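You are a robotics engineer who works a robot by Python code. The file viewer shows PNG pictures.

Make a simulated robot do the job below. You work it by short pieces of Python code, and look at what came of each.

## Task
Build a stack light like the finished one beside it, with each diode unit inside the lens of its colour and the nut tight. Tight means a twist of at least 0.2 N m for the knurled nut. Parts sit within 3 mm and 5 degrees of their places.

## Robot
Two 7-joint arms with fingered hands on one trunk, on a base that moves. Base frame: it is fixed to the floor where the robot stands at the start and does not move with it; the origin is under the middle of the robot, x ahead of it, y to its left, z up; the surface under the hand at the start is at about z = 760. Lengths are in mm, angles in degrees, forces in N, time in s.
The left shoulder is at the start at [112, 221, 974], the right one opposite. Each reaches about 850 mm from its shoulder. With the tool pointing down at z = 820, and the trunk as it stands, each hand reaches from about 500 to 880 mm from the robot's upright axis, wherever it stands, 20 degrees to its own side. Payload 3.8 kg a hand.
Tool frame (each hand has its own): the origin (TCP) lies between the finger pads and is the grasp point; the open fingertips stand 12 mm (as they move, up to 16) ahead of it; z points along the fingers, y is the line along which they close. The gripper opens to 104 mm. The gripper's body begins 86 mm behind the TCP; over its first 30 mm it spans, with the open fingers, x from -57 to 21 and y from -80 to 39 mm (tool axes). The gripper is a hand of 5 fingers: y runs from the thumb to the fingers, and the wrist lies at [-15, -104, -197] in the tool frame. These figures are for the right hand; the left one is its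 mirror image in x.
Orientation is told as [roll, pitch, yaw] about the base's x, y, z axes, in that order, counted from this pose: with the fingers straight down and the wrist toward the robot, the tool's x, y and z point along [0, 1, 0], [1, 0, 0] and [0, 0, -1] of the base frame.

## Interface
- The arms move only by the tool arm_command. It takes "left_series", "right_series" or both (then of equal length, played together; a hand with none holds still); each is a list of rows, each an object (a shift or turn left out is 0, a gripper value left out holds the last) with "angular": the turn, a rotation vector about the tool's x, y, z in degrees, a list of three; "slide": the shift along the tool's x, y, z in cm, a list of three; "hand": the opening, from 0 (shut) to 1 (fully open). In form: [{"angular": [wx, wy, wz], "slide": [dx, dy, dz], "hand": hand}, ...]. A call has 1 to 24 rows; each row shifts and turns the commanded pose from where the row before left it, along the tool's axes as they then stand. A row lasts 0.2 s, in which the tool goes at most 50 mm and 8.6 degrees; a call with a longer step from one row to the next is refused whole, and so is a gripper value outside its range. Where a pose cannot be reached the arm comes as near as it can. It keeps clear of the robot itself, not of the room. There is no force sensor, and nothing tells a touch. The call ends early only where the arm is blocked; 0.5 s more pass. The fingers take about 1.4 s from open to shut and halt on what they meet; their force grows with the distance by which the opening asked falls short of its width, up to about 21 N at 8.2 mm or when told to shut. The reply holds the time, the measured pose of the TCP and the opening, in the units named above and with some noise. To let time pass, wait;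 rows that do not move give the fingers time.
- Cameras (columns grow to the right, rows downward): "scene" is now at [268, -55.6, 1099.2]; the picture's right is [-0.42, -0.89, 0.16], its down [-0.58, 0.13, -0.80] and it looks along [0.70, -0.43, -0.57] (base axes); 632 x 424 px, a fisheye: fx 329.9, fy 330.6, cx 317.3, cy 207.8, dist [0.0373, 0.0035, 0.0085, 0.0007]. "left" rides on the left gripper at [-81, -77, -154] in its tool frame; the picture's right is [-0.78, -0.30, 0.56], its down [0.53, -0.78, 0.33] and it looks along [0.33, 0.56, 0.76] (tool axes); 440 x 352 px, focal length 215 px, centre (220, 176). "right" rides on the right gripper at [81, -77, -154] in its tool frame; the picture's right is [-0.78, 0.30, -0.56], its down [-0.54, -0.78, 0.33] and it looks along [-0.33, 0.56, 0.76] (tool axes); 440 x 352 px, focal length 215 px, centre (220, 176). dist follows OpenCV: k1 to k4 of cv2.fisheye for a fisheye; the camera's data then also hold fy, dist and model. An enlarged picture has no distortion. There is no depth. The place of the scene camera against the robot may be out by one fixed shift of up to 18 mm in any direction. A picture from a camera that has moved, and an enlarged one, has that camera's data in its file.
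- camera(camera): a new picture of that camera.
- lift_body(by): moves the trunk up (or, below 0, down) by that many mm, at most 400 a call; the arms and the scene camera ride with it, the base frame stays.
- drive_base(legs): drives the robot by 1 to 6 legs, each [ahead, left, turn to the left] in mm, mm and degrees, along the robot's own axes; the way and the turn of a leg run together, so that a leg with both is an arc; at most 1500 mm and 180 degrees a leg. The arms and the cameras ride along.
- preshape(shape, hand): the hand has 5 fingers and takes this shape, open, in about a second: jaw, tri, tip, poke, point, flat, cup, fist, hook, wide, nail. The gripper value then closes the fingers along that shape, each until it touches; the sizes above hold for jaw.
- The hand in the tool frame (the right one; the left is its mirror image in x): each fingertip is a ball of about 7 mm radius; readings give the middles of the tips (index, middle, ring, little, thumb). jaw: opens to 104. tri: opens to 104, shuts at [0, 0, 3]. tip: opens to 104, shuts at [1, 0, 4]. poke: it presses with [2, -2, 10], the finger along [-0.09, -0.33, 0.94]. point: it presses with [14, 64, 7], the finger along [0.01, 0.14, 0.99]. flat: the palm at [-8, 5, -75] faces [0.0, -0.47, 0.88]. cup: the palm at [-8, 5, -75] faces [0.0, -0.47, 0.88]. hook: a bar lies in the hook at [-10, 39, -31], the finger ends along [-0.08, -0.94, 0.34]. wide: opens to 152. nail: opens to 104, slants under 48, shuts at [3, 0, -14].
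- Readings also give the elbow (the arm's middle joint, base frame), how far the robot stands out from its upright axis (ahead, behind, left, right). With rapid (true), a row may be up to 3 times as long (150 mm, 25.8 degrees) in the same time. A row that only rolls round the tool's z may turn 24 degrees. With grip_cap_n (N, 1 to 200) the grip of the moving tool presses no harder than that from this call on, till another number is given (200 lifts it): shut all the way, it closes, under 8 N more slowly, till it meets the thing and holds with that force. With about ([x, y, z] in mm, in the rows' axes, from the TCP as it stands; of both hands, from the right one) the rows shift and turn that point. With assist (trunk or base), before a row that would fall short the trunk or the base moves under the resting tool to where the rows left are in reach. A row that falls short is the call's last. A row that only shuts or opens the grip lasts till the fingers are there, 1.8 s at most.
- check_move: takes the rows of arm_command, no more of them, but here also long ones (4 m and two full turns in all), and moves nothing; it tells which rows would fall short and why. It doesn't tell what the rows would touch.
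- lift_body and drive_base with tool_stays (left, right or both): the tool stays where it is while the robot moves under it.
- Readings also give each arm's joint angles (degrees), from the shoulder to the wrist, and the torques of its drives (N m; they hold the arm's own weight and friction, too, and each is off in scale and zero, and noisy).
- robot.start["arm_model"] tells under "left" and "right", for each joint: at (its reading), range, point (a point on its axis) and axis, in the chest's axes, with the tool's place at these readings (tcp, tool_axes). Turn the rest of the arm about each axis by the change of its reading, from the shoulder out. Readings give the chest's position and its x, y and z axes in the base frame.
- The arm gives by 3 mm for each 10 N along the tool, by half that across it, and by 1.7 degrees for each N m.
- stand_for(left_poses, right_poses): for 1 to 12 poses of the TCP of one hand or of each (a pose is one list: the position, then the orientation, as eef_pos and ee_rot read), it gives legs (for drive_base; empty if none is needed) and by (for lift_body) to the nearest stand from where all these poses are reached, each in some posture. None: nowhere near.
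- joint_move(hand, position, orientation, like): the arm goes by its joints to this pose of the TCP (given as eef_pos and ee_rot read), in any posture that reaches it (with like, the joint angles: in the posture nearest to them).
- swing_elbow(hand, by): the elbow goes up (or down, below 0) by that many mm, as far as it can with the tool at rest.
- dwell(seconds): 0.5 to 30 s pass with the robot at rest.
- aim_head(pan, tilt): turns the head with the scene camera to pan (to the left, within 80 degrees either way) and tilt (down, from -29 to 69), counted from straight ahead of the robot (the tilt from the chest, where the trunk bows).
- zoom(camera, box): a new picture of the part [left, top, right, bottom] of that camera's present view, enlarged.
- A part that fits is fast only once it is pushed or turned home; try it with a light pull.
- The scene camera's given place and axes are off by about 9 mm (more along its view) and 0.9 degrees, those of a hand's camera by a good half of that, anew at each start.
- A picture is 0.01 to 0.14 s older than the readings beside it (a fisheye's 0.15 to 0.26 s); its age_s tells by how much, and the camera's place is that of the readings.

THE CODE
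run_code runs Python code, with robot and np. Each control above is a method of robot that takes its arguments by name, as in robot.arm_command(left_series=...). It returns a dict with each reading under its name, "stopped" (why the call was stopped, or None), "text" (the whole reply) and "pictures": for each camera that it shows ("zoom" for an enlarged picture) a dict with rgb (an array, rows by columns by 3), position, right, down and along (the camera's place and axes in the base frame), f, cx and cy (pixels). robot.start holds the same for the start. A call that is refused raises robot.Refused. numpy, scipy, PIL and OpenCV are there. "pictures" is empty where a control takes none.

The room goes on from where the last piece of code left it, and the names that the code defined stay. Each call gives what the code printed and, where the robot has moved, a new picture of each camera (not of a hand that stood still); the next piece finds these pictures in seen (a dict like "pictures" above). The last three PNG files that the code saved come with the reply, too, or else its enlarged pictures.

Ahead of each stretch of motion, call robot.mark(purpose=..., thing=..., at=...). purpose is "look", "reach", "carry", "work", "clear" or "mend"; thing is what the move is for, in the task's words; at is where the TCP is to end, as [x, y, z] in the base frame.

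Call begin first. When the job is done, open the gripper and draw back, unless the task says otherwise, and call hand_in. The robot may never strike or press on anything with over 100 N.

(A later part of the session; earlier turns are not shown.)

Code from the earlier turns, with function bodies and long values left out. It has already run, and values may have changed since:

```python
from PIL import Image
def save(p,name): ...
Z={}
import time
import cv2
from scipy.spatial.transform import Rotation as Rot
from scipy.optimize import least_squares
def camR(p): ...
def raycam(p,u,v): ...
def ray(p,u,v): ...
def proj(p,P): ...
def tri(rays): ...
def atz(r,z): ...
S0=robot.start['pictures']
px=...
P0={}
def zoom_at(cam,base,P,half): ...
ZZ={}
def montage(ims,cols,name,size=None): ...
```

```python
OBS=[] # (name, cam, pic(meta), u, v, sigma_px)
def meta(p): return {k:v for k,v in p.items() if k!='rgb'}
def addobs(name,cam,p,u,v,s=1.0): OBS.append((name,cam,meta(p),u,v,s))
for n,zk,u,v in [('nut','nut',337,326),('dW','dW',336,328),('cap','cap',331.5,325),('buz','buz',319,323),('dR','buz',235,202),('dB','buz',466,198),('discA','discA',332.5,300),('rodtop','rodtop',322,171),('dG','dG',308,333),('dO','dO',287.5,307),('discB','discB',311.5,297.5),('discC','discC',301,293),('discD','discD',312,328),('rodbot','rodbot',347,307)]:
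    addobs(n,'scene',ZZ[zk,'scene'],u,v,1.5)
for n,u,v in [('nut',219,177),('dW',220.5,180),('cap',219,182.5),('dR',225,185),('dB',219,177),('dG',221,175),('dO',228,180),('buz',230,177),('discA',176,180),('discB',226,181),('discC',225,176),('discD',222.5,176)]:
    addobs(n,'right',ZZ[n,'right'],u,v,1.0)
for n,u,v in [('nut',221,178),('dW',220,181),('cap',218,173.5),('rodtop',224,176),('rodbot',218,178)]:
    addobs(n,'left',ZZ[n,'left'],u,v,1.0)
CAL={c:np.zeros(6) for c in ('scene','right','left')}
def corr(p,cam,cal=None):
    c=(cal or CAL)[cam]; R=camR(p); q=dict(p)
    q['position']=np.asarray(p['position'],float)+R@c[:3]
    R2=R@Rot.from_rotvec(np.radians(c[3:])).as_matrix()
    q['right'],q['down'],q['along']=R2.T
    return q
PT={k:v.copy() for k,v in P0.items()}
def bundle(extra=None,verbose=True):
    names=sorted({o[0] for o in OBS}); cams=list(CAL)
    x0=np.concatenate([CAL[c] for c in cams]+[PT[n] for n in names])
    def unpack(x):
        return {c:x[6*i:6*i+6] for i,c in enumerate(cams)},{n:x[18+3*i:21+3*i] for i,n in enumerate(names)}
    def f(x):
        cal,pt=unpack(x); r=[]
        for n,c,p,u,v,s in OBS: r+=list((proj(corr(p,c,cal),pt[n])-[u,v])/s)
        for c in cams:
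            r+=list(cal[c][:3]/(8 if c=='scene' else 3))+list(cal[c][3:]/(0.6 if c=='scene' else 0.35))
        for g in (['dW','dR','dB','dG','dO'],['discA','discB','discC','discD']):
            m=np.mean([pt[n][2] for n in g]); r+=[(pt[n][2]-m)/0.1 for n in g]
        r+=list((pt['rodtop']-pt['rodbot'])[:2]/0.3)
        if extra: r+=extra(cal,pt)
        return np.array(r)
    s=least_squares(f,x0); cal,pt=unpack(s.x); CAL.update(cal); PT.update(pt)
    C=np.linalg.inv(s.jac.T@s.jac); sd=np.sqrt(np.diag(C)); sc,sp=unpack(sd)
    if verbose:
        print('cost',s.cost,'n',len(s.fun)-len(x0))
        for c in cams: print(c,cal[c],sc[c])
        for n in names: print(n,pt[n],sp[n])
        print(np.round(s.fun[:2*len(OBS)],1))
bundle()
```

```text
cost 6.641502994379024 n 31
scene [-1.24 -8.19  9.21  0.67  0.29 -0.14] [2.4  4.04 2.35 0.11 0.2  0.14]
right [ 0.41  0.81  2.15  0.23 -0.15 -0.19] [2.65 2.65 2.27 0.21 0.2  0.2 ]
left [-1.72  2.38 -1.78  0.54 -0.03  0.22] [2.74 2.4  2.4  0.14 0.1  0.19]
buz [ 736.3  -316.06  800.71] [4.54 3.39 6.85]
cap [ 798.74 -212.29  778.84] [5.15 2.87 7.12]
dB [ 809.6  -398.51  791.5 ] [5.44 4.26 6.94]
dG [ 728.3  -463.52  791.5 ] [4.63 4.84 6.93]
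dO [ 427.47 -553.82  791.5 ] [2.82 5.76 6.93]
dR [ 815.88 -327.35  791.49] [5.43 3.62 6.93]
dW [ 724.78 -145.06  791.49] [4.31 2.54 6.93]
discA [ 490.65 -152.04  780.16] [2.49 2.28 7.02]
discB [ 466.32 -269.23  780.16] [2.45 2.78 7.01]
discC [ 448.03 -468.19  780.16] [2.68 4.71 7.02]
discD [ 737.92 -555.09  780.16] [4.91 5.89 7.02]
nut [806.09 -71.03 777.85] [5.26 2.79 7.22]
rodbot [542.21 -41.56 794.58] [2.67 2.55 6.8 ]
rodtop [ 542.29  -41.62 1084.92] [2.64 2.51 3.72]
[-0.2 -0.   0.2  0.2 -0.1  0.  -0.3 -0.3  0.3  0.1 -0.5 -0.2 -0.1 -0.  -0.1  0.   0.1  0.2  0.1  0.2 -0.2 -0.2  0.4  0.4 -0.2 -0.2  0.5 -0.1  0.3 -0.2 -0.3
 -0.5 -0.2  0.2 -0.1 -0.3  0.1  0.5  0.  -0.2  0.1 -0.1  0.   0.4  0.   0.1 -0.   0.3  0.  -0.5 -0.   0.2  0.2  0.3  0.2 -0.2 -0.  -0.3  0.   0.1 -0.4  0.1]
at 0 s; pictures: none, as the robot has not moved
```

```python
def cray(p,cam,u,v): return ray(corr(p,cam),u,v)
def sil(p,cam,u,v,xy):
    o,d=cray(p,cam,u,v); t=-np.dot(o[:2]-xy[:2],d[:2])/np.dot(d[:2],d[:2]); q=o+t*d
    return round(np.linalg.norm(q[:2]-xy[:2]),2),round(q[2],1)
def oncyl(p,cam,u,v,xy,r,far=False):
    o,d=cray(p,cam,u,v); e=o[:2]-xy[:2]; a=d[:2]@d[:2]; b=2*e@d[:2]; c=e@e-r*r
    t=(-b+(1 if far else -1)*np.sqrt(max(b*b-4*a*c,0)))/(2*a); return round((o+t*d)[2],1)
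def circ(c,r,n=90,ax=(0,0,1)):
    ax=np.array(ax,float);ax/=np.linalg.norm(ax);e1=np.cross(ax,[0,1,0.01]);e1/=np.linalg.norm(e1);e2=np.cross(ax,e1)
    a=np.linspace(0,2*np.pi,n,endpoint=False); return np.asarray(c)+r*(np.outer(np.cos(a),e1)+np.outer(np.sin(a),e2))
def overlay(p,cam,sets,col=(255,255,0),gain=1.0):
    im=np.clip(255*(np.asarray(p['rgb'])/255.)**(1/gain),0,255).astype(np.uint8).copy(); q=corr(p,cam)
    for s in sets:
        for u,v in np.atleast_2d(proj(q,s)):
            if abs(u)<5000 and abs(v)<5000: cv2.circle(im,(int(round(u*8)),int(round(v*8))),6,col,-1,cv2.LINE_AA,3)
    return im
p=ZZ['discA','scene'];c=PT['discA']
print('disc R',sil(p,'scene',158,330,c),sil(p,'scene',499,315,c),'spigot top',sil(p,'scene',194,305,c),sil(p,'scene',471,305,c),'hole',sil(p,'scene',307,300,c),sil(p,'scene',312,302,c))
R=sil(p,'scene',158,330,c)[0]
print('disc z',oncyl(p,'scene',320,468,c,R),oncyl(p,'scene',320,506,c,R))
p=ZZ['dW','scene'];c=PT['dW']
print('diode R',sil(p,'scene',281,340,c),sil(p,'scene',392,335,c),'hole',sil(p,'scene',316,328,c),sil(p,'scene',321,330,c))
R=sil(p,'scene',281,340,c)[0];print(oncyl(p,'scene',337,360,c,R),oncyl(p,'scene',337,457,c,R))
p=ZZ['buz','scene'];c=PT['buz']
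print('buz R',sil(p,'scene',203,360,c),sil(p,'scene',421,360,c))
R=sil(p,'scene',203,360,c)[0];print(oncyl(p,'scene',320,390,c,R),oncyl(p,'scene',310,496,c,R))
p=ZZ['cap','scene'];c=PT['cap']
print('cap R',sil(p,'scene',220,350,c),sil(p,'scene',439,350,c),'hole',sil(p,'scene',319,325,c))
R=sil(p,'scene',220,350,c)[0];print(oncyl(p,'scene',330,392,c,R),oncyl(p,'scene',330,421,c,R))
p=ZZ['nut','scene'];c=PT['nut']
print('nut R',sil(p,'scene',285,345,c),sil(p,'scene',393,340,c),'hole',sil(p,'scene',323.5,326,c))
R=sil(p,'scene',285,345,c)[0];print(oncyl(p,'scene',340,354,c,R),oncyl(p,'scene',340,382,c,R))
p=ZZ['rodtop','scene'];c=PT['rodtop']
print('rod R',sil(p,'scene',348,445,c),sil(p,'scene',397,446,c),sil(p,'scene',298,182,c),sil(p,'scene',304,170,c))
p=ZZ['rodbot','scene'];c=PT['rodbot']
print('base R',sil(p,'scene',175,350,c),sil(p,'scene',517,290,c),'plate',sil(p,'scene',110,470,c))
print(oncyl(p,'scene',330,518,c,sil(p,'scene',175,350,c)[0]),oncyl(p,'scene',330,612,c,sil(p,'scene',110,470,c)[0]))
# sample
a=tri([cray(ZZ['stop','scene'],'scene',303,129),cray(ZZ['stop','left'],'left',1092-880,516-352)]);print('sample top',a)
PT['stop']=a[0];c=a[0]
p=ZZ['stop','scene']
print('tip R',sil(p,'scene',280,140,c),sil(p,'scene',295,190,c),sil(p,'scene',358,200,c),'nut',sil(p,'scene',273,202,c),sil(p,'scene',400,258,c),'collar',sil(p,'scene',318,260,c),sil(p,'scene',381,268,c))
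print('cap',sil(p,'scene',226,266,c),sil(p,'scene',482,332,c),'lens',sil(p,'scene',243,306,c),sil(p,'scene',516,462,c))
p=Z['a'];print([oncyl(p,'scene',u,v,c,30) for u,v in [(280,253),(285,275),(305,357),(310,378),(335,449),(338,467),(360,530),(363,546),(382,601),(385,616)]])
p=Z['b'];print([oncyl(p,'scene',u,v,c,30) for u,v in [(220,88),(225,110),(255,188),(260,208),(283,277),(288,294),(308,357),(320,410),(328,440)]])
```

```text
disc R (np.float64(27.54), np.float64(773.3)) (np.float64(27.22), np.float64(784.1)) spigot top (np.float64(22.07), np.float64(778.9)) (np.float64(22.45), np.float64(784.8)) hole (np.float64(4.08), np.float64(779.7)) (np.float64(3.24), np.float64(779.3))
disc z 776.4 766.0
diode R (np.float64(11.71), np.float64(788.6)) (np.float64(11.9), np.float64(789.9)) hole (np.float64(4.3), np.float64(791.6)) (np.float64(3.25), np.float64(791.1))
791.1 764.5
buz R (np.float64(27.62), np.float64(784.5)) (np.float64(27.54), np.float64(796.1))
797.7 766.0
cap R (np.float64(27.76), np.float64(770.0)) (np.float64(27.87), np.float64(774.3)) hole (np.float64(3.13), np.float64(778.6))
775.9 767.2
nut R (np.float64(12.74), np.float64(773.3)) (np.float64(13.17), np.float64(772.5)) hole (np.float64(3.12), np.float64(778.1))
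777.1 768.5
rod R (np.float64(2.84), np.float64(1054.0)) (np.float64(2.9), np.float64(1054.5)) (np.float64(2.78), np.float64(1083.4)) (np.float64(1.89), np.float64(1084.7))
base R (np.float64(26.93), np.float64(798.6)) (np.float64(28.09), np.float64(790.2)) plate (np.float64(40.61), np.float64(776.4))
770.6 763.4
sample top (array([ 797.48,   59.55, 1090.94]), [0.4173642037826573, 0.41736420378260375])
tip R (np.float64(6.17), np.float64(1087.4)) (np.float64(6.47), np.float64(1076.3)) (np.float64(6.93), np.float64(1076.4)) nut (np.float64(12.14), np.float64(1072.5)) (np.float64(12.68), np.float64(1063.6)) collar (np.float64(6.47), np.float64(1060.0)) (np.float64(7.47), np.float64(1060.3))
cap (np.float64(27.02), np.float64(1055.5)) (np.float64(27.76), np.float64(1047.0)) lens (np.float64(26.52), np.float64(1046.1)) (np.float64(27.47), np.float64(1010.5))
[np.float64(1056.0), np.float64(1047.1), np.float64(1011.6), np.float64(1001.9), np.float64(966.6), np.float64(957.0), np.float64(921.1), np.float64(911.4), np.float64(875.7), np.float64(865.4)]
[np.float64(965.7), np.float64(956.3), np.float64(920.7), np.float64(910.9), np.float64(875.1), np.float64(865.7), np.float64(828.8), np.float64(795.2), np.float64(774.9)]
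at 0 s; pictures: none, as the robot has not moved
```

```python
AM=robot.start['arm_model']
R0=np.array([[0,1,0],[1,0,0],[0,0,-1]],float).T
def rpy2R(e): return Rot.from_euler('xyz',e,degrees=True).as_matrix()@R0
def R2rpy(R): return Rot.from_matrix(R@R0.T).as_euler('xyz',degrees=True)
def rotm(ax,a):
    x,y,z=ax;c=np.cos(a);s=np.sin(a);C=1-c
    return np.array([[c+x*x*C,x*y*C-z*s,x*z*C+y*s],[y*x*C+z*s,c+y*y*C,y*z*C-x*s],[z*x*C-y*s,z*y*C+x*s,c+z*z*C]])
MD={}
for h in AM:
    m=AM[h];ax=np.array(m['axis']);ax/=np.linalg.norm(ax,axis=1)[:,None]
    u,s,vt=np.linalg.svd(np.array(m['tool_axes']).T)
    MD[h]=dict(at=np.array(m['at']),rng=np.array(m['range']),pt=np.array(m['point']),ax=ax,tcp=np.array(m['tcp']),R=u@vt)
def chest_of(st): return np.array(st['chest position']),np.array(st['chest axes']).T
def fk(h,q,ch,full=False):
    m=MD[h];R=ch[1].copy();t=ch[0].copy();pts=[];axs=[]
    for i in range(7):
        pts.append(R@m['pt'][i]+t);axs.append(R@m['ax'][i])
        Ri=rotm(m['ax'][i],np.radians(q[i]-m['at'][i]));t=t+R@(m['pt'][i]-Ri@m['pt'][i]);R=R@Ri
    p=R@m['tcp']+t;Rt=R@m['R']
    return (p,Rt,np.array(pts),np.array(axs)) if full else (p,Rt)
def ik(h,p,R,q0,ch,marg=3,it=60,pull=0.0):
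    m=MD[h];q=np.array(q0,float);lo=m['rng'][:,0]+marg;hi=m['rng'][:,1]-marg;q=np.clip(q,lo,hi)
    for k in range(it):
        pp,RR,pts,axs=fk(h,q,ch,True)
        e=np.r_[(p-pp)/200,Rot.from_matrix(R@RR.T).as_rotvec()]
        if np.linalg.norm(e)<2e-4: break
        J=np.r_[np.cross(axs,pp-pts).T/200,axs.T]
        act=np.ones(7,bool)
        for _ in range(3):
            Ja=J*act;dq=Ja.T@np.linalg.solve(Ja@Ja.T+1e-3*np.eye(6),e)
            bad=((q<=lo+1e-6)&(dq<0))|((q>=hi-1e-6)&(dq>0))
            if not bad.any(): break
            act&=~bad
        dq=np.degrees(dq);dq*=min(1,15/max(1e-9,abs(dq).max()));q=np.clip(q+dq,lo,hi)
    return q,np.linalg.norm(e)*200
ST=robot.start;CH=chest_of(ST)
for h in MD:
    p,R,pts,_=fk(h,ST[h+'_joint angles'],CH,True);print(h,p,R2rpy(R),ST[h+'_eef_pos']);print(pts)
# wall / table edges
for nm,p,c,uv in [('wall',ZZ['nut','right'],'right',(196,0)),('wall',ZZ['dB','right'],'right',(440,330)),('wall',ZZ['nut','left'],'left',(0,143)),('corner',ZZ['discD','scene'],'scene',(243,210)),('front corner',ZZ['dO','scene'],'scene',(586,625)),('front',S0['scene'],'scene',(322,421))]:
    print(nm,atz(cray(p,c,*uv),763))
def Rg(yaw,a,h='right'):
    s=1 if h=='right' else -1
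    return rotm([0,0,1],np.radians(yaw))@rotm([1,0,0],np.radians(s*a))@R0
print(Rg(0,30), R2rpy(Rg(20,30)), Rg(0,30)@[-15,-104,-197], Rg(0,30)@[81,-77,-154])
```

```text
left [ 586.06   76.13 1191.78] [-0.04  0.01  0.02] [586.3, 75.1, 1191.7]
[[ 111.95  152.7   974.18]
 [ 111.95  221.7   974.18]
 [ 186.45  239.25 1016.91]
 [ 355.43  257.29 1134.21]
 [ 412.05  215.87 1217.71]
 [ 481.6    91.23 1389.07]
 [ 514.72   91.21 1345.09]]
right [ 449.18 -391.09 1180.77] [-0.06  0.08  0.02] [450.2, -390.9, 1180.7]
[[ 111.99 -151.5   974.24]
 [ 111.99 -220.5   974.23]
 [ 134.37 -300.52 1002.07]
 [ 198.58 -475.29 1091.49]
 [ 249.64 -472.21 1187.72]
 [ 345.09 -405.96 1378.19]
 [ 378.09 -406.01 1334.22]]
wall [882.7  -12.22 763.  ]
wall [ 835.58 -531.45  763.  ]
wall [881.56 -16.59 763.  ]
corner [ 838.12 -610.51  763.  ]
front corner [ 335.37 -572.5   763.  ]
front [ 359.1  -166.19  763.  ]
[[ 0.    1.    0.  ]
 [ 0.87  0.    0.5 ]
 [ 0.5   0.   -0.87]] [30.  0. 20.] [-104.   -111.49  163.11] [-77.    -6.85 173.87]
at 0 s; pictures: none, as the robot has not moved
```

```python
rng=np.random.default_rng(0)
def best_ik(h,p,R,ch,seeds=None,n=6):
    out=[]
    m=MD[h]
    sd=list(seeds or [])+[ST[h+'_joint angles']]+[[60,40,-20,70,30,-50,0],[100,70,-60,90,60,-90,20],[40,20,0,60,0,-30,0]]
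    for s in sd:
        q,e=ik(h,np.array(p,float),R,s,ch)
        if e<0.5: return q,e
        out.append((e,q))
    e,q=min(out,key=lambda t:t[0]);return q,e
ROD=PT['rodtop'].copy()
t0=time.time()
for a in (25,35,45):
    for yaw in (-60,-40,-20,0,20,40):
        s=''
        for z in (810,960,1115):
            q,e=best_ik('right',[ROD[0],ROD[1],z],Rg(yaw,a),CH); s+=f' | {np.round(q).astype(int)} {e:.0f}'
        print(a,yaw,s)
print(time.time()-t0)
```

```text
25 -60  | [ 127   26 -103  119   63 -101  159] 0 | [ 144   26  -95  111   80 -106  146] 0 | [ 158   20  -90   89   89 -112  128] 0
25 -40  | [ 127   36 -103  126   55  -88  141] 0 | [144  36 -94 118  77 -93 128] 0 | [ 156   29  -86   96   89 -101  112] 0
25 -20  | [ 126   47 -103  129   53  -71  119] 0 | [141  45 -92 121  78 -79 107] 0 | [153  37 -84  99  92 -89  93] 0
25 0  | [ 124   54 -102  126   61  -54   93] 0 | [138  51 -91 118  86 -66  81] 0 | [148  41 -82  96 100 -81  71] 0
25 20  | [ 122   55 -100  118   81  -44   57] 0 | [133  52 -88 111 100 -60  51] 0 | [144  41 -79  89 111 -78  46] 0
25 40  | [118  53 -96 108 107 -46  18] 0 | [128  49 -85 100 116 -63  21] 0 | [140  37 -77  78 122 -81  22] 0
35 -60  | [ 125   29 -104  125   53 -101  167] 0 | [ 144   30  -95  119   73 -103  155] 0 | [ 157   25  -88   99   84 -108  137] 0
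35 -40  | [ 124   42 -104  132   44  -84  148] 0 | [142  42 -94 125  70 -87 136] 0 | [155  36 -86 105  85 -94 120] 0
35 -20  | [ 122   53 -103  133   44  -63  126] 0 | [139  52 -93 126  73 -70 113] 0 | [151  43 -84 105  91 -81  99] 0
35 0  | [ 121   59 -102  127   58  -44   95] 0 | [135  57 -91 121  86 -57  84] 0 | [146  47 -81 101 102 -72  74] 0
35 20  | [ 119   59 -100  117   91  -36   50] 0 | [130  56 -88 111 106 -53  49] 0 | [140  45 -78  91 116 -72  47] 0
35 40  | [114  53 -95 103 120 -45   9] 0 | [125  50 -85  98 125 -61  18] 0 | [136  38 -76  77 129 -79  23] 0
45 -60  | [ 112   33  -97  130   34 -106  168] 0 | [ 142   33  -95  126   64 -101  163] 0 | [ 156   30  -88  108   79 -104  146] 0
45 -40  | [ 120   46 -106  136   31  -81  156] 0 | [140  47 -94 132  60 -82 144] 0 | [154  41 -86 113  80 -87 128] 0
45 -20  | [ 118   59 -104  135   33  -55  134] 0 | [136  58 -93 131  66 -62 120] 0 | [149  49 -84 112  88 -72 106] 0
45 0  | [ 117   64 -103  127   55  -33   99] 0 | [132  62 -92 124  86 -47  86] 0 | [143  52 -81 105 103 -63  78] 0
45 20  | [ 115   61 -100  115  105  -29   39] 0 | [126  60 -88 111 114 -46  45] 0 | [137  49 -77  93 121 -65  48] 0
45 40  | [110  53 -94  99 133 -46   1] 0 | [121  51 -84  96 133 -59  15] 0 | [132  40 -75  77 135 -76  24] 0
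0.25995421409606934
at 0 s; pictures: none, as the robot has not moved
```

```python
for k in ['buz','dB','lB','discA','dW','lW','discB','dG','lG','discC','dO','lO','discD','dR','lR','cap','nut','tip']:
    s=''
    for yaw in (-80,-60,-40,-20,0,20):
        q,e=best_ik('right',[PT[k][0],PT[k][1],776],Rg(yaw,30),CH); s+=f' | {yaw}: e{e:.0f} el{q[3]:.0f} w{q[5]:.0f},{q[6]:.0f}'
    print(k,s)
robot.mark(purpose='reach',thing='buzzer unit',at=[736,-316,783])
r=robot.preshape(shape='tip',hand='right');print(r['text'])
```

```text
buz  | -80: e0 el85 w-80,137 | -60: e0 el90 w-63,120 | -40: e0 el88 w-46,94 | -20: e0 el79 w-36,52 | 0: e0 el63 w-45,6 | 20: e0 el32 w-67,-28
dB  | -80: e0 el55 w-65,120 | -60: e0 el59 w-50,100 | -40: e0 el53 w-38,62 | -20: e0 el30 w-45,10 | 0: e38 el8 w-62,-23 | 20: e86 el5 w-77,-40
lB  | -80: e0 el76 w-99,158 | -60: e0 el89 w-86,146 | -40: e0 el97 w-71,130 | -20: e0 el97 w-53,109 | 0: e0 el91 w-39,74 | 20: e0 el79 w-40,26
discA  | -80: e0 el135 w-111,79 | -60: e8 el141 w-98,57 | -40: e24 el141 w-100,37 | -20: e15 el141 w-58,104 | 0: e0 el138 w-42,75 | 20: e0 el128 w-38,31
dW  | -80: e0 el81 w-92,149 | -60: e0 el91 w-77,136 | -40: e0 el94 w-60,117 | -20: e0 el91 w-43,89 | 0: e0 el81 w-37,44 | 20: e0 el64 w-48,1
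lW  | -80: e0 el116 w-75,128 | -60: e0 el115 w-57,104 | -40: e0 el108 w-43,70 | -20: e0 el96 w-41,26 | 0: e0 el81 w-51,-11 | 20: e0 el62 w-68,-36
discB  | -80: e24 el141 w-101,60 | -60: e44 el141 w-104,36 | -40: e37 el141 w-60,100 | -20: e10 el141 w-47,71 | 0: e0 el134 w-44,35 | 20: e0 el122 w-49,2
dG  | -80: e0 el80 w-66,123 | -60: e0 el80 w-49,101 | -40: e0 el73 w-37,62 | -20: e0 el57 w-41,13 | 0: e1 el11 w-75,-29 | 20: e50 el5 w-83,-46
lG  | -80: e0 el108 w-98,157 | -60: e0 el115 w-83,141 | -40: e0 el117 w-64,121 | -20: e0 el113 w-46,93 | 0: e0 el104 w-36,50 | 20: e0 el91 w-43,6
discC  | -80: e0 el141 w-80,115 | -60: e0 el137 w-64,85 | -40: e0 el128 w-55,52 | -20: e0 el117 w-56,20 | 0: e0 el104 w-63,-6 | 20: e0 el91 w-73,-29
dO  | -80: e0 el131 w-72,95 | -60: e0 el124 w-61,65 | -40: e0 el114 w-59,33 | -20: e0 el101 w-64,5 | 0: e0 el86 w-73,-19 | 20: e0 el71 w-84,-41
lO  | -80: e41 el141 w-95,137 | -60: e40 el141 w-68,103 | -40: e15 el141 w-55,71 | -20: e0 el136 w-52,40 | 0: e0 el124 w-56,10 | 20: e0 el113 w-63,-14
discD  | -80: e0 el63 w-55,110 | -60: e0 el61 w-40,80 | -40: e0 el47 w-38,30 | -20: e15 el8 w-59,-19 | 0: e61 el5 w-73,-36 | 20: e104 el24 w-91,-43
dR  | -80: e0 el55 w-70,125 | -60: e0 el63 w-55,108 | -40: e0 el60 w-41,78 | -20: e0 el45 w-40,29 | 0: e17 el20 w-68,-14 | 20: e65 el5 w-73,-36
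lR  | -80: e0 el120 w-85,141 | -60: e0 el122 w-67,120 | -40: e0 el118 w-49,92 | -20: e0 el109 w-39,52 | 0: e0 el96 w-42,9 | 20: e0 el80 w-57,-22
cap  | -80: e0 el60 w-80,135 | -60: e0 el71 w-65,122 | -40: e0 el72 w-49,99 | -20: e0 el65 w-38,61 | 0: e0 el47 w-45,12 | 20: e17 el24 w-75,-21
nut  | -80: e0 el31 w-81,134 | -60: e0 el56 w-71,126 | -40: e0 el63 w-56,109 | -20: e0 el61 w-42,80 | 0: e0 el47 w-41,32 | 20: e13 el20 w-67,-13
tip  | -80: e0 el118 w-69,110 | -60: e0 el113 w-54,80 | -40: e0 el104 w-47,43 | -20: e0 el90 w-52,7 | 0: e0 el73 w-63,-23 | 20: e0 el52 w-80,-47
time_s: 0.9
left_eef_pos: [586.2, 75.1, 1191.7]
left_ee_rot: [0.1, 0.0, 0.0]
left_opening: 103.9
left_shape: jaw
left_fingertips: [[-5.0, 57.4, 2.7], [10.5, 59.4, 4.2], [28.2, 60.0, -0.3], [43.5, 57.5, -19.6], [-0.8, -58.7, 1.9]]
left_joint angles: [141.0, 11.6, -53.0, 58.2, 63.2, -115.2, 38.2]
left_joint torques: [10.37, 0.82, 4.77, 0.18, -0.43, 0.59, 0.04]
left_elbow: [356.1, 255.7, 1136.2]
right_eef_pos: [450.1, -391.0, 1180.8]
right_ee_rot: [0.0, 0.0, 0.0]
right_opening: 103.2
right_shape: tip
right_fingertips: [[1.2, 58.4, 3.0], [-8.6, -3.9, -42.4], [-25.6, -8.5, -49.9], [-35.7, -8.9, -55.5], [0.6, -59.0, 1.9]]
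right_joint angles: [162.4, 65.9, -78.3, 83.7, 93.4, -115.2, 19.2]
right_joint torques: [7.6, -8.01, 3.6, -0.9, -0.18, 0.75, -0.01]
right_elbow: [197.9, -475.9, 1094.4]
trunk travel left (down, up): [-79.0, 377.0]
robot x, y, heading: [-0.1, -1.6, 0.2]
stands out: [663.0, 316.0, 337.0, 539.0]
chest position: [75.0, 0.5, 988.4]
chest axes: [[0.9322, 0.0, -0.3618], [0.0, 1.0, 0.0001], [0.3618, -0.0001, 0.9322]]
head pan, tilt: [-26.8, 16.3]
at 1 s; pictures: scene
```

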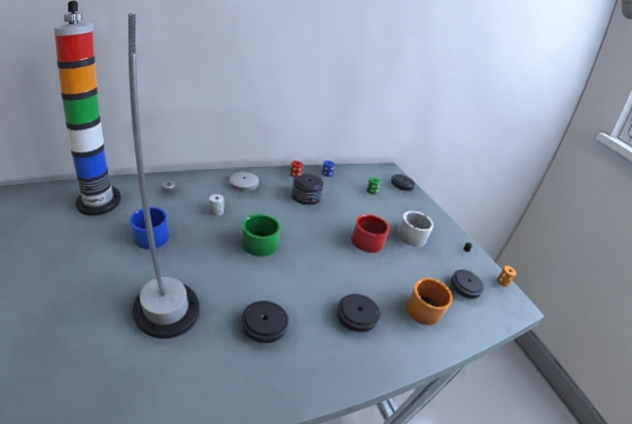

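```python
def Rof(st,h): return rpy2R(st[h+'_ee_rot'])
def Pof(st,h): return np.array(st[h+'_eef_pos'],float)
ST=r
rr=robot.camera(camera='right');print(rr.keys())
p=rr['pictures']['right'];print(meta(p))
tips=[Pof(ST,'right')+Rof(ST,'right')@t for t in np.array(ST['right_fingertips'])]
z=robot.zoom(camera='right',box=[150,110,350,330])['pictures']['zoom']
im=overlay(z,'right',[np.array(tips),Pof(ST,'right')],gain=1.5)
montage([p['rgb'],im],2,'m1.png',size=(880,704))
print((p['position']-Pof(ST,'right'))@Rof(ST,'right'),Rof(ST,'right').T@camR(p))
```

```text
dict_keys(['stopped', 'text', 'taken', 'pictures'])
{'position': array([ 373.3, -310.8, 1334.9]), 'right': array([ 0.3 , -0.78,  0.56]), 'down': array([-0.78, -0.53, -0.33]), 'along': array([ 0.55, -0.33, -0.76]), 'f': 214.9, 'cx': 220.0, 'cy': 176.0, 'age_s': 0.045}
[  80.2  -76.8 -154.1] [[-0.78 -0.53 -0.33]
 [ 0.3  -0.78  0.55]
 [-0.56  0.33  0.76]]
at 1 s; pictures: m1.png
```

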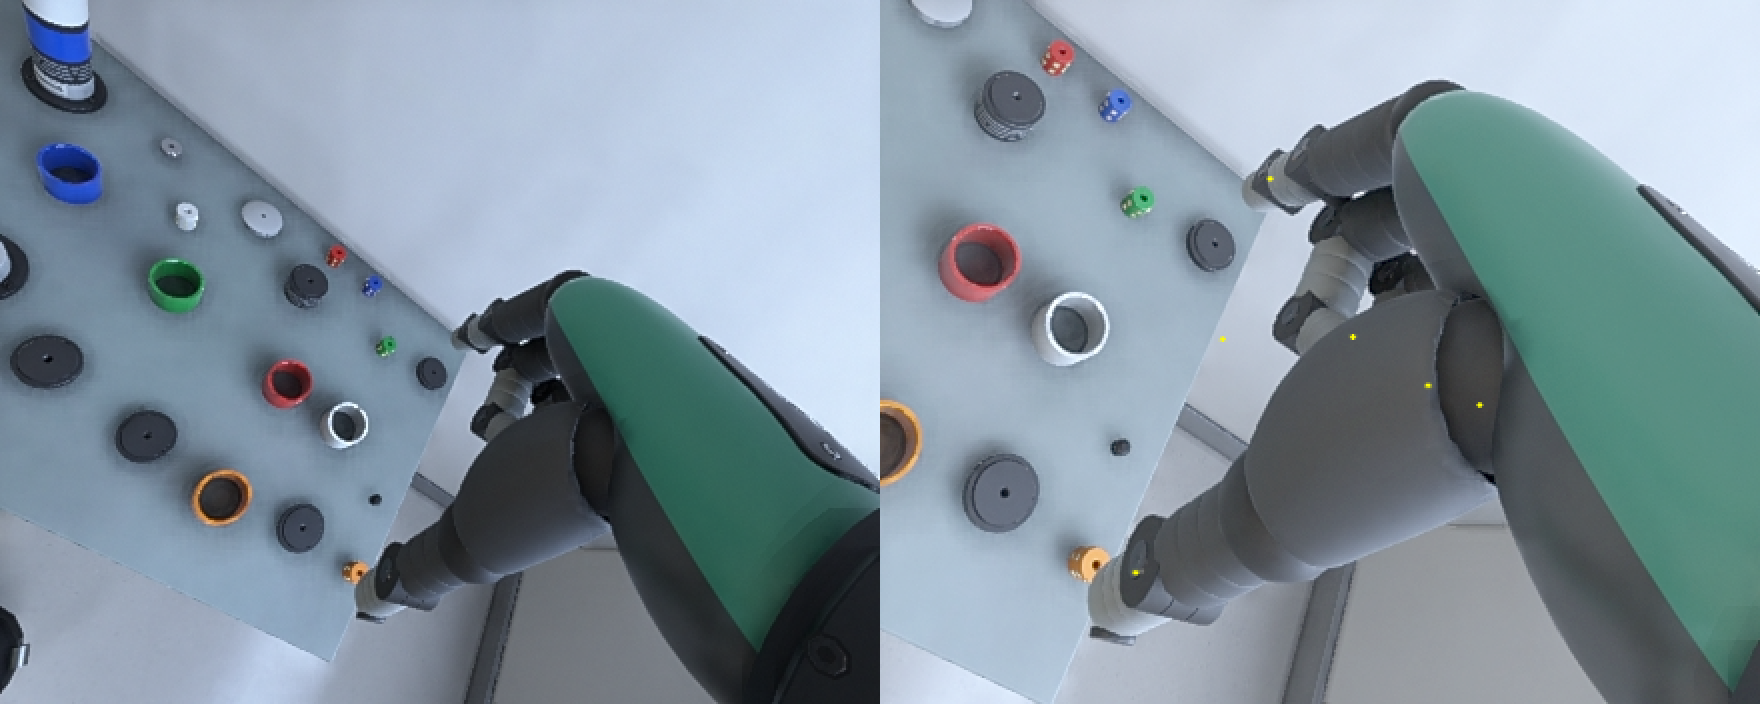

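```python
from scipy.spatial.transform import Slerp
CMD={h:(Pof(ST,h),Rof(ST,h)) for h in ('left','right')}
HAND={'left':1.0,'right':1.0}
def rows_from(start,poses):
    p,R=start;rows=[]
    for q,S,g in poses:
        d=R.T@(q-p)/10;w=np.degrees(Rot.from_matrix(R.T@S).as_rotvec())
        row={'slide':[round(float(x),4) for x in d],'angular':[round(float(x),4) for x in w]}
        if g is not None: row['hand']=round(float(g),4)
        rows.append(row);p,R=q,S
    return rows
def plan(start,wps,g0=None,v=42,w=7.5,blend=35,n=None,ease=0.6):
    """wps: list of (p,R,hand). rounded corners, eased speed"""
    P=[np.array(start[0],float)]+[np.array(x[0],float) for x in wps];Rs=[start[1]]+[x[1] for x in wps]
    G=[g0]
    for x in wps: G.append(x[2] if len(x)>2 and x[2] is not None else G[-1])
    L=[max(np.linalg.norm(P[i+1]-P[i])/v,np.degrees(Rot.from_matrix(Rs[i].T@Rs[i+1]).magnitude())/w,1e-3) for i in range(len(P)-1)]
    s=np.r_[0,np.cumsum(L)];sl=Slerp(s,Rot.from_matrix(np.array(Rs)));P=np.array(P)
    def lin(t): return np.array([np.interp(t,s,P[:,k]) for k in range(3)])
    def pos(t):
        for i in range(1,len(P)-1):
            b=min(blend/v,L[i-1]/2,L[i]/2)
            if abs(t-s[i])<b:
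                u=(t-s[i]+b)/(2*b);return (1-u)**2*lin(s[i]-b)+2*u*(1-u)*P[i]+u*u*lin(s[i]+b)
        return lin(t)
    if n is None: n=max(1,int(np.ceil(s[-1]+(1.0 if s[-1]>1 else 0))))
    wt=np.ones(n)
    if n>=3: wt[0]=ease;wt[-1]=ease*0.7
    ts=np.minimum(np.cumsum(wt)/wt.sum()*s[-1],s[-1])
    return [(pos(t),sl(t).as_matrix(),None if g0 is None else float(np.interp(t,s,G))) for t in ts]
def simulate(h,poses,q0=None):
    q=np.array(q0 if q0 is not None else ST[h+'_joint angles']);out=[]
    for p,R,_ in poses:
        q,e=ik(h,p,R,q,chest_of(ST),marg=0.2);out.append((q.copy(),e))
    return out
LOG=[]
def report(h):
    p,R=CMD[h];print(h,'at',Pof(ST,h),ST[h+'_ee_rot'],'err',Pof(ST,h)-p,np.degrees(Rot.from_matrix(Rof(ST,h)@R.T).as_rotvec()),'open',ST[h+'_opening'],'q',ST[h+'_joint angles'],'tau',ST[h+'_joint torques'])
def go(right=None,left=None,quiet=False,**kw):
    global ST
    a={}
    for h,ps in (('right',right),('left',left)):
        if ps: a[h+'_series']=rows_from(CMD[h],ps)
    r=robot.arm_command(**a,**kw);ST=r;LOG.append({k:v for k,v in r.items() if k!='pictures'})
    for h,ps in (('right',right),('left',left)):
        if ps:
            CMD[h]=(ps[-1][0],ps[-1][1])
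            if ps[-1][2] is not None: HAND[h]=ps[-1][2]
            if not quiet: report(h)
    if r['stopped']: print('STOPPED',r['stopped']);print(r['text'])
    return r
def check(right=None,left=None):
    a={h+'_series':rows_from(CMD[h],ps) for h,ps in (('right',right),('left',left)) if ps}
    print(robot.check_move(**a)['text'])
CAMT={h:((S0[h]['position']-Pof(robot.start,h))@Rof(robot.start,h),Rof(robot.start,h).T@camR(S0[h])) for h in ('left','right')}
def campose(h,p,R):
    Rc=R@CAMT[h][1];return dict(position=p+R@CAMT[h][0],right=Rc[:,0],down=Rc[:,1],along=Rc[:,2],f=214.9,cx=220,cy=176)
def left_for(C,T,uv,roll=0):
    d=np.array(T,float)-C;d/=np.linalg.norm(d);dc=raycam(dict(f=214.9,cx=220,cy=176),*uv)
    Rc=Rot.align_vectors([d,[0,0,-1]],[dc,[np.sin(np.radians(roll)),np.cos(np.radians(roll)),0]],weights=[np.inf,1])[0].as_matrix()
    R=Rc@CAMT['left'][1].T;return np.array(C)-R@CAMT['left'][0],R
for roll in (-30,0,30):
    pL,RL=left_for([520,250,1130],[542,-42,1000],(335,190),roll)
    cp=campose('left',pL,RL)
    q,e=ik('left',pL,RL,ST['left_joint angles'],CH)
    print(roll,pL,R2rpy(RL),q,e,'rot',np.degrees(Rot.from_matrix(RL).magnitude()),np.degrees(Rot.from_matrix(RL@CMD['left'][1].T).magnitude()))
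    print(proj(cp,[[542,-42,z] for z in (1140,1085,900,790)]).ravel(),'idx',pL+RL@[0,65,0],'thumb',pL+RL@[0,-65,0])
o,d=cray(z,'right',(1295-880)/2,320/2);Rr=Rof(ST,'right');o=(o-Pof(ST,'right'))@Rr;d=d@Rr
print('middle DIP',o+d*(-1-o[0])/d[0])
```

```text
-30 [ 597.19  129.06 1005.48] [-53.81 -18.19 -25.52] [ 73.26  39.46 -14.89  94.75 101.67 -73.15  19.5 ] 0.016725195241769148 rot 138.09648097843427 65.166428264882
[401.41  74.98 370.59 128.36 304.98 241.99 281.04 283.46] idx [ 652.91  102.46 1025.77] thumb [541.46 155.67 985.19]
0 [ 619.09  115.62 1039.39] [-36.42 -37.14 -44.73] [ 82.15  33.08 -17.14  83.74 106.87 -74.75  -9.8 ] 0.00028644628070299377 rot 133.68888007761456 74.78611836497578
[335.    74.51 335.   124.57 335.   252.83 335.   308.95] idx [ 655.9    79.15 1078.64] thumb [ 582.29  152.09 1000.14]
30 [ 622.17   98.09 1079.29] [ -5.48 -47.89 -77.3 ] [ 90.76  27.34 -18.13  74.79 111.79 -79.81 -36.84] 0.0003115441543768205 rot 131.8693417562331 91.0608452665669
[280.98  96.43 302.98 134.54 369.88 250.41 405.14 311.49] idx [ 631.75   55.57 1127.51] thumb [ 612.59  140.6  1031.07]
middle DIP [ -1.    -1.18 -30.27]
at 1 s; pictures: none, as the robot has not moved
```

```python
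TILT=30
pL,RL=left_for([525,262,1130],[542,-42,1000],(335,190),-15)
tgt=np.array([PT['buz'][0],PT['buz'][1],850.])
pr=plan(CMD['right'],[(tgt+[-15,0,45],Rg(-45,TILT),0.8),(tgt,Rg(-45,TILT),0.78)],g0=1.0,n=13)
pl=plan(CMD['left'],[(pL,RL,1.0)],g0=None,n=13)
print([round(e,1) for q,e in simulate('right',pr)],[round(e,1) for q,e in simulate('left',pl)])
check(right=pr,left=pl)
```

```text
[np.float64(0.0), np.float64(0.0), np.float64(0.0), np.float64(0.0), np.float64(0.0), np.float64(0.0), np.float64(0.0), np.float64(0.0), np.float64(0.0), np.float64(0.0), np.float64(0.0), np.float64(0.0), np.float64(0.0)] [np.float64(0.0), np.float64(0.0), np.float64(0.0), np.float64(0.0), np.float64(0.0), np.float64(0.0), np.float64(0.0), np.float64(0.0), np.float64(0.0), np.float64(0.0), np.float64(0.0), np.float64(0.0), np.float64(0.0)]
every row is in reach
left fingertips at the last pose, as now bent (base frame): [[650.0, 98.0, 1054.0], [662.0, 103.0, 1042.0], [675.0, 112.0, 1034.0], [686.0, 133.0, 1035.0], [570.0, 159.0, 994.0]]
right fingertips at the last pose, as now bent (base frame): [[778.0, -356.0, 848.0], [712.0, -334.0, 882.0], [697.0, -344.0, 881.0], [688.0, -352.0, 880.0], [695.0, -274.0, 848.0]]
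at 1 s; pictures: scene
```

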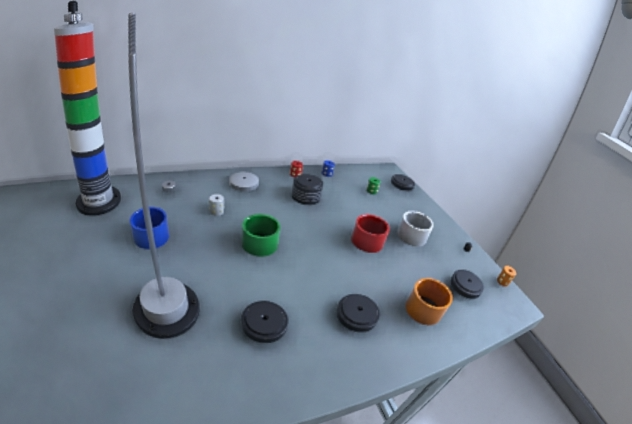

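```python
robot.mark(purpose='reach',thing='buzzer unit',at=[736,-316,792])
r=go(right=pr,left=pl);print(r['text']);print(r['pictures'].keys())
```

```text
right at [ 736.7 -316.   849.7] [30.0, -0.2, -44.8] err [ 0.4   0.06 -0.3 ] [-0.14 -0.14  0.2 ] open 80.5 q [121.4, 59.1, -98.3, 88.8, 61.3, -57.4, 94.3] tau [15.17, -1.37, 7.86, -0.09, -0.59, 0.48, 0.04]
left at [ 612.7  131.7 1023.4] [-47.1, -29.0, -34.5] err [-0.27  0.02  0.02] [-0.09 -0.08  0.2 ] open 103.9 q [78.5, 38.7, -18.9, 86.6, 109.2, -72.1, 1.1] tau [11.62, 4.14, 6.21, 3.3, 0.6, 0.95, -0.04]
time_s: 4.0
left_eef_pos: [612.7, 131.7, 1023.4]
left_ee_rot: [-47.1, -29.0, -34.5]
left_opening: 103.9
left_shape: jaw
left_fingertips: [[-5.0, 57.4, 2.7], [10.5, 59.4, 4.2], [28.2, 60.0, -0.3], [43.5, 57.5, -19.6], [-0.8, -58.7, 1.9]]
left_joint angles: [78.5, 38.7, -18.9, 86.6, 109.2, -72.1, 1.1]
left_joint torques: [11.62, 4.14, 6.21, 3.3, 0.6, 0.95, -0.04]
left_elbow: [320.6, 398.8, 876.4]
right_eef_pos: [736.7, -316.0, 849.7]
right_ee_rot: [30.0, -0.2, -44.8]
right_opening: 80.5
right_shape: tip
right_fingertips: [[-0.1, 47.1, 3.5], [-8.8, -3.3, -46.8], [-25.2, -6.8, -55.2], [-36.6, -9.2, -61.8], [-0.2, -48.2, 2.3]]
right_joint angles: [121.4, 59.1, -98.3, 88.8, 61.3, -57.4, 94.3]
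right_joint torques: [15.17, -1.37, 7.86, -0.09, -0.59, 0.48, 0.04]
right_elbow: [282.3, -455.9, 1005.6]
left joints allow a turn about the tool's z of: [70.0, -140.0]
right joints allow a turn about the tool's z of: [80.0, -40.0]
trunk travel left (down, up): [-79.0, 377.0]
robot x, y, heading: [-0.2, -1.6, 0.2]
stands out: [783.0, 316.0, 469.0, 524.0]
chest position: [73.4, 0.1, 991.8]
chest axes: [[0.9343, 0.0, -0.3566], [0.0, 1.0, 0.0], [0.3566, 0.0, 0.9343]]
head pan, tilt: [-26.8, 16.3]
dict_keys([])
at 4 s; pictures: scene, right, left
```

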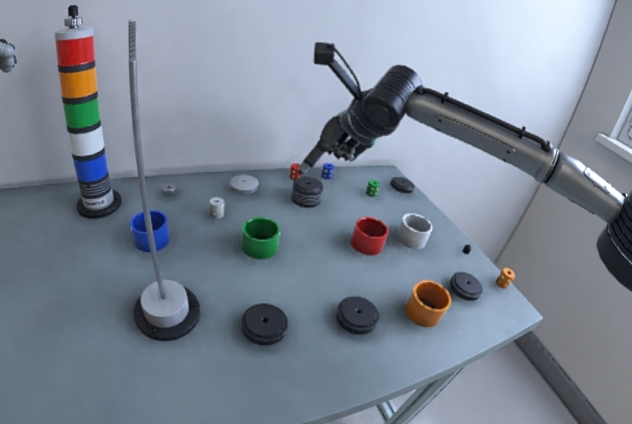

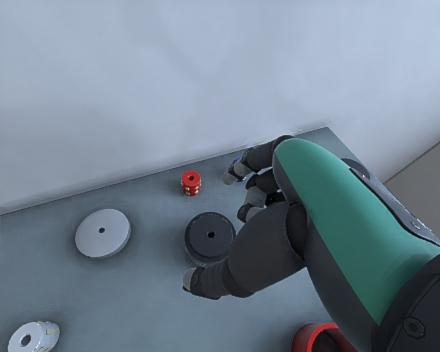

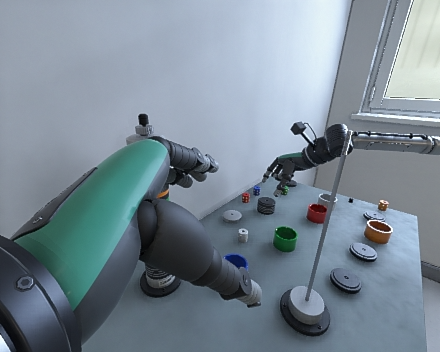

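```python
def cur(cam): return robot.camera(camera=cam)['pictures'][cam]
def zoomP(cam,P,half,base=None):
    base=base or cur(cam)
    return zoom_at(cam,base,proj(corr(base,cam),P),half)
def grid(im,step=50):
    im=np.array(im).astype(np.uint8).copy()
    for x in range(0,im.shape[1],step):
        cv2.line(im,(x,0),(x,6),(255,255,0),1);cv2.putText(im,str(x),(x+2,16),0,0.35,(255,255,0),1)
    for y in range(step,im.shape[0],step):
        cv2.line(im,(0,y),(6,y),(255,255,0),1);cv2.putText(im,str(y),(8,y+4),0,0.35,(255,255,0),1)
    return im
def gam(im,g=1.5): return (255*(np.asarray(im)/255.)**(1/g)).astype(np.uint8)
B={c:cur(c) for c in ('right','left')}
lst=[('right',k) for k in ['buz','dR','cap','dW']]+[('left',k) for k in ['rodtop','rodbot','discA','discB','buz','cap','dW','dO']]
Z2={}
for c,k in lst:
    Z2[k,c]=zoomP(c,PT[k],30,B[c]);print(c,k,proj(corr(Z2[k,c],c),PT[k]))
montage([gam(Z2[k,c]['rgb']) for c,k in lst],3,'m1.png')
```

```text
right buz [220.52 174.06]
right dR [223.43 173.43]
right cap [217.49 174.9 ]
right dW [210.94 299.15]
left rodtop [219.46 178.99]
left rodbot [220.28 175.61]
left discA [221.22 177.8 ]
left discB [216.53 173.63]
left buz [219.85 172.46]
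left cap [217.56 179.43]
left dW [219.21 177.57]
left dO [222.41 176.05]
at 4 s; pictures: m1.png
```

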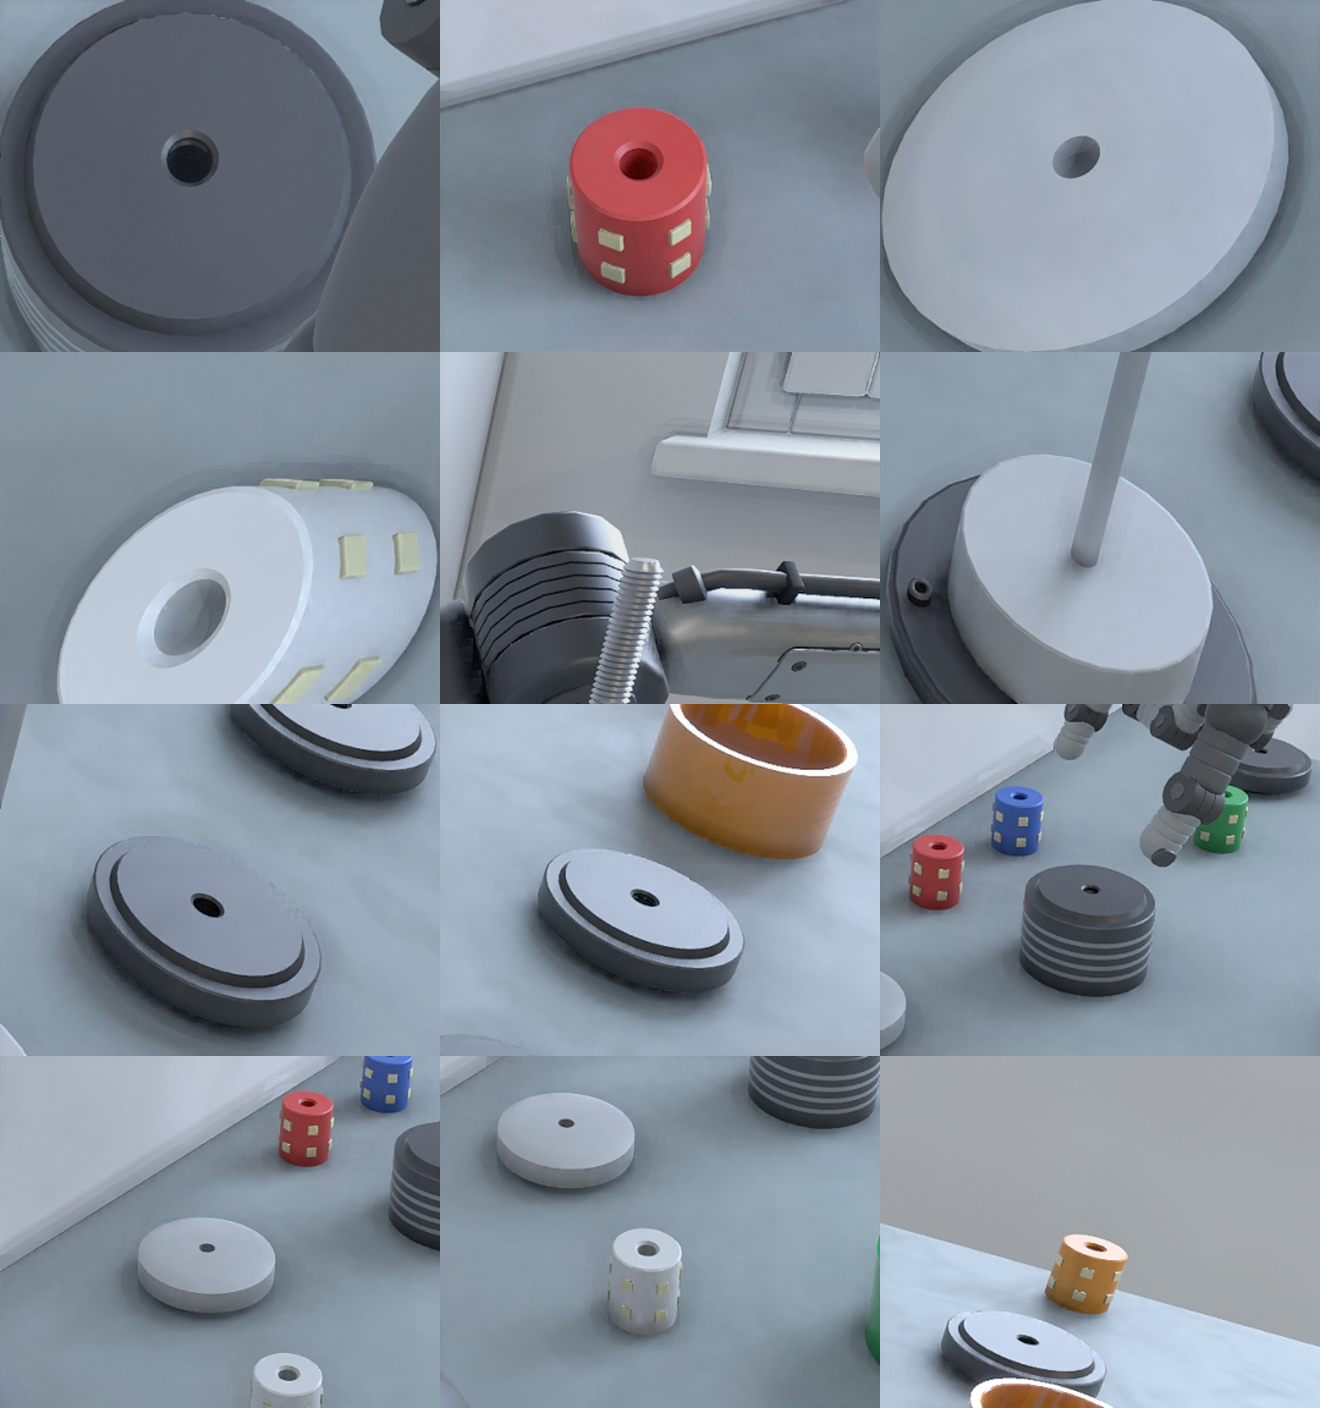

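```python
for n,zk,c,u,v in [('buz','buz','right',190,158),('dR','dR','right',198,161),('cap','cap','right',196.5,157),('dW','dW','right',184,266),
 ('rodtop','rodtop','left',205,209),('rodbot','rodbot','left',205,205),('discA','discA','left',207,200.5),('discB','discB','left',204.5,193),('buz','buz','left',210.5,184.5),('dR','buz','left',59.5,141.5),('dB','buz','left',139.5,92),('cap','cap','left',207,192),('dW','dW','left',207.5,192.5),('dO','dO','left',217,191),('discC','dO','left',147,283)]:
    addobs(n,c,Z2[zk,c],u,v,1.5)
bundle()
```

```text
cost 14.445758548889916 n 61
scene [-3.29 -7.05 13.32  0.73  0.2  -0.15] [0.88 1.11 0.36 0.07 0.09 0.05]
right [ 2.24 -0.01  6.71  0.37 -0.17 -0.18] [1.06 1.07 0.74 0.08 0.13 0.07]
left [-3.62 -0.21  1.41  0.51 -0.1   0.09] [0.97 0.86 0.48 0.06 0.07 0.04]
buz [ 743.58 -317.24  795.14] [0.73 0.54 1.11]
cap [ 807.09 -212.77  772.74] [0.8  0.43 1.07]
dB [ 817.72 -400.31  785.8 ] [0.96 0.56 1.  ]
dG [ 735.85 -465.88  785.79] [0.96 0.59 1.  ]
dO [ 432.7  -556.92  785.79] [0.75 0.85 1.  ]
dR [ 824.23 -328.63  785.79] [0.82 0.5  1.  ]
dW [ 732.19 -144.9   785.79] [0.78 0.38 0.99]
discA [ 496.17 -152.32  773.8 ] [0.81 0.4  0.97]
discB [ 471.78 -270.56  773.79] [0.77 0.52 0.98]
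discC [ 453.54 -471.09  773.8 ] [0.75 0.76 0.98]
discD [ 746.07 -558.49  773.8 ] [1.11 0.75 0.98]
nut [814.34 -70.05 771.82] [0.98 0.49 1.17]
rodbot [547.54 -40.76 788.61] [0.83 0.32 0.96]
rodtop [ 547.44  -40.89 1081.49] [0.86 0.34 0.74]
[-0.3  0.   0.2 -0.2  0.2  0.1 -0.1 -0.2  0.4 -0.  -0.3 -0.1 -0.1 -0.2 -0.2 -0.1  0.3  0.2  0.1 -0.1 -0.4 -0.4 -0.1  0.4 -0.4  0.3  0.7  0.7  0.3 -0.1 -0.4
 -0.8  0.2  0.4 -0.  -0.5 -0.1  0.6 -0.  -0.3 -0.3  0.2 -0.5  0.5  0.2  0.   0.2  0.3  0.2 -0.4  0.3  0.2  0.2  0.1  0.1 -0.1  0.3  0.1 -0.  -0.1 -0.5  0.5
 -0.2 -0.4  0.2  0.3 -0.5 -0.1  0.4  0.2 -0.1  0.3  0.1 -1.   0.3  0.4  0.6  0.2  0.6  0.1 -0.8  0.1 -0.5 -0.2 -0.4  0.1 -0.5  0.3 -0.5 -0.7  0.6 -0.3]
at 4 s; pictures: none, as the robot has not moved
```

```python
def tipsW(h='right'): return np.array([Pof(ST,h)+Rof(ST,h)@t for t in np.array(ST[h+'_fingertips'])])
def ball(p,cam,c,r):
    return circ(c,r,40,np.asarray(c)-corr(p,cam)['position'])
T=tipsW()
zs=[('left',zoomP('left',(T[0]+T[4])/2,30)),('scene',zoomP('scene',(T[0]+T[4])/2,36)),('right',zoomP('right',T[0],30)),('right',zoomP('right',T[4],30))]
montage([overlay(p,c,[ball(p,c,T[0],7),ball(p,c,T[4],7)],gain=1.5) for c,p in zs],2,'m1.png')
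```

```text
at 4 s; pictures: m1.png
```

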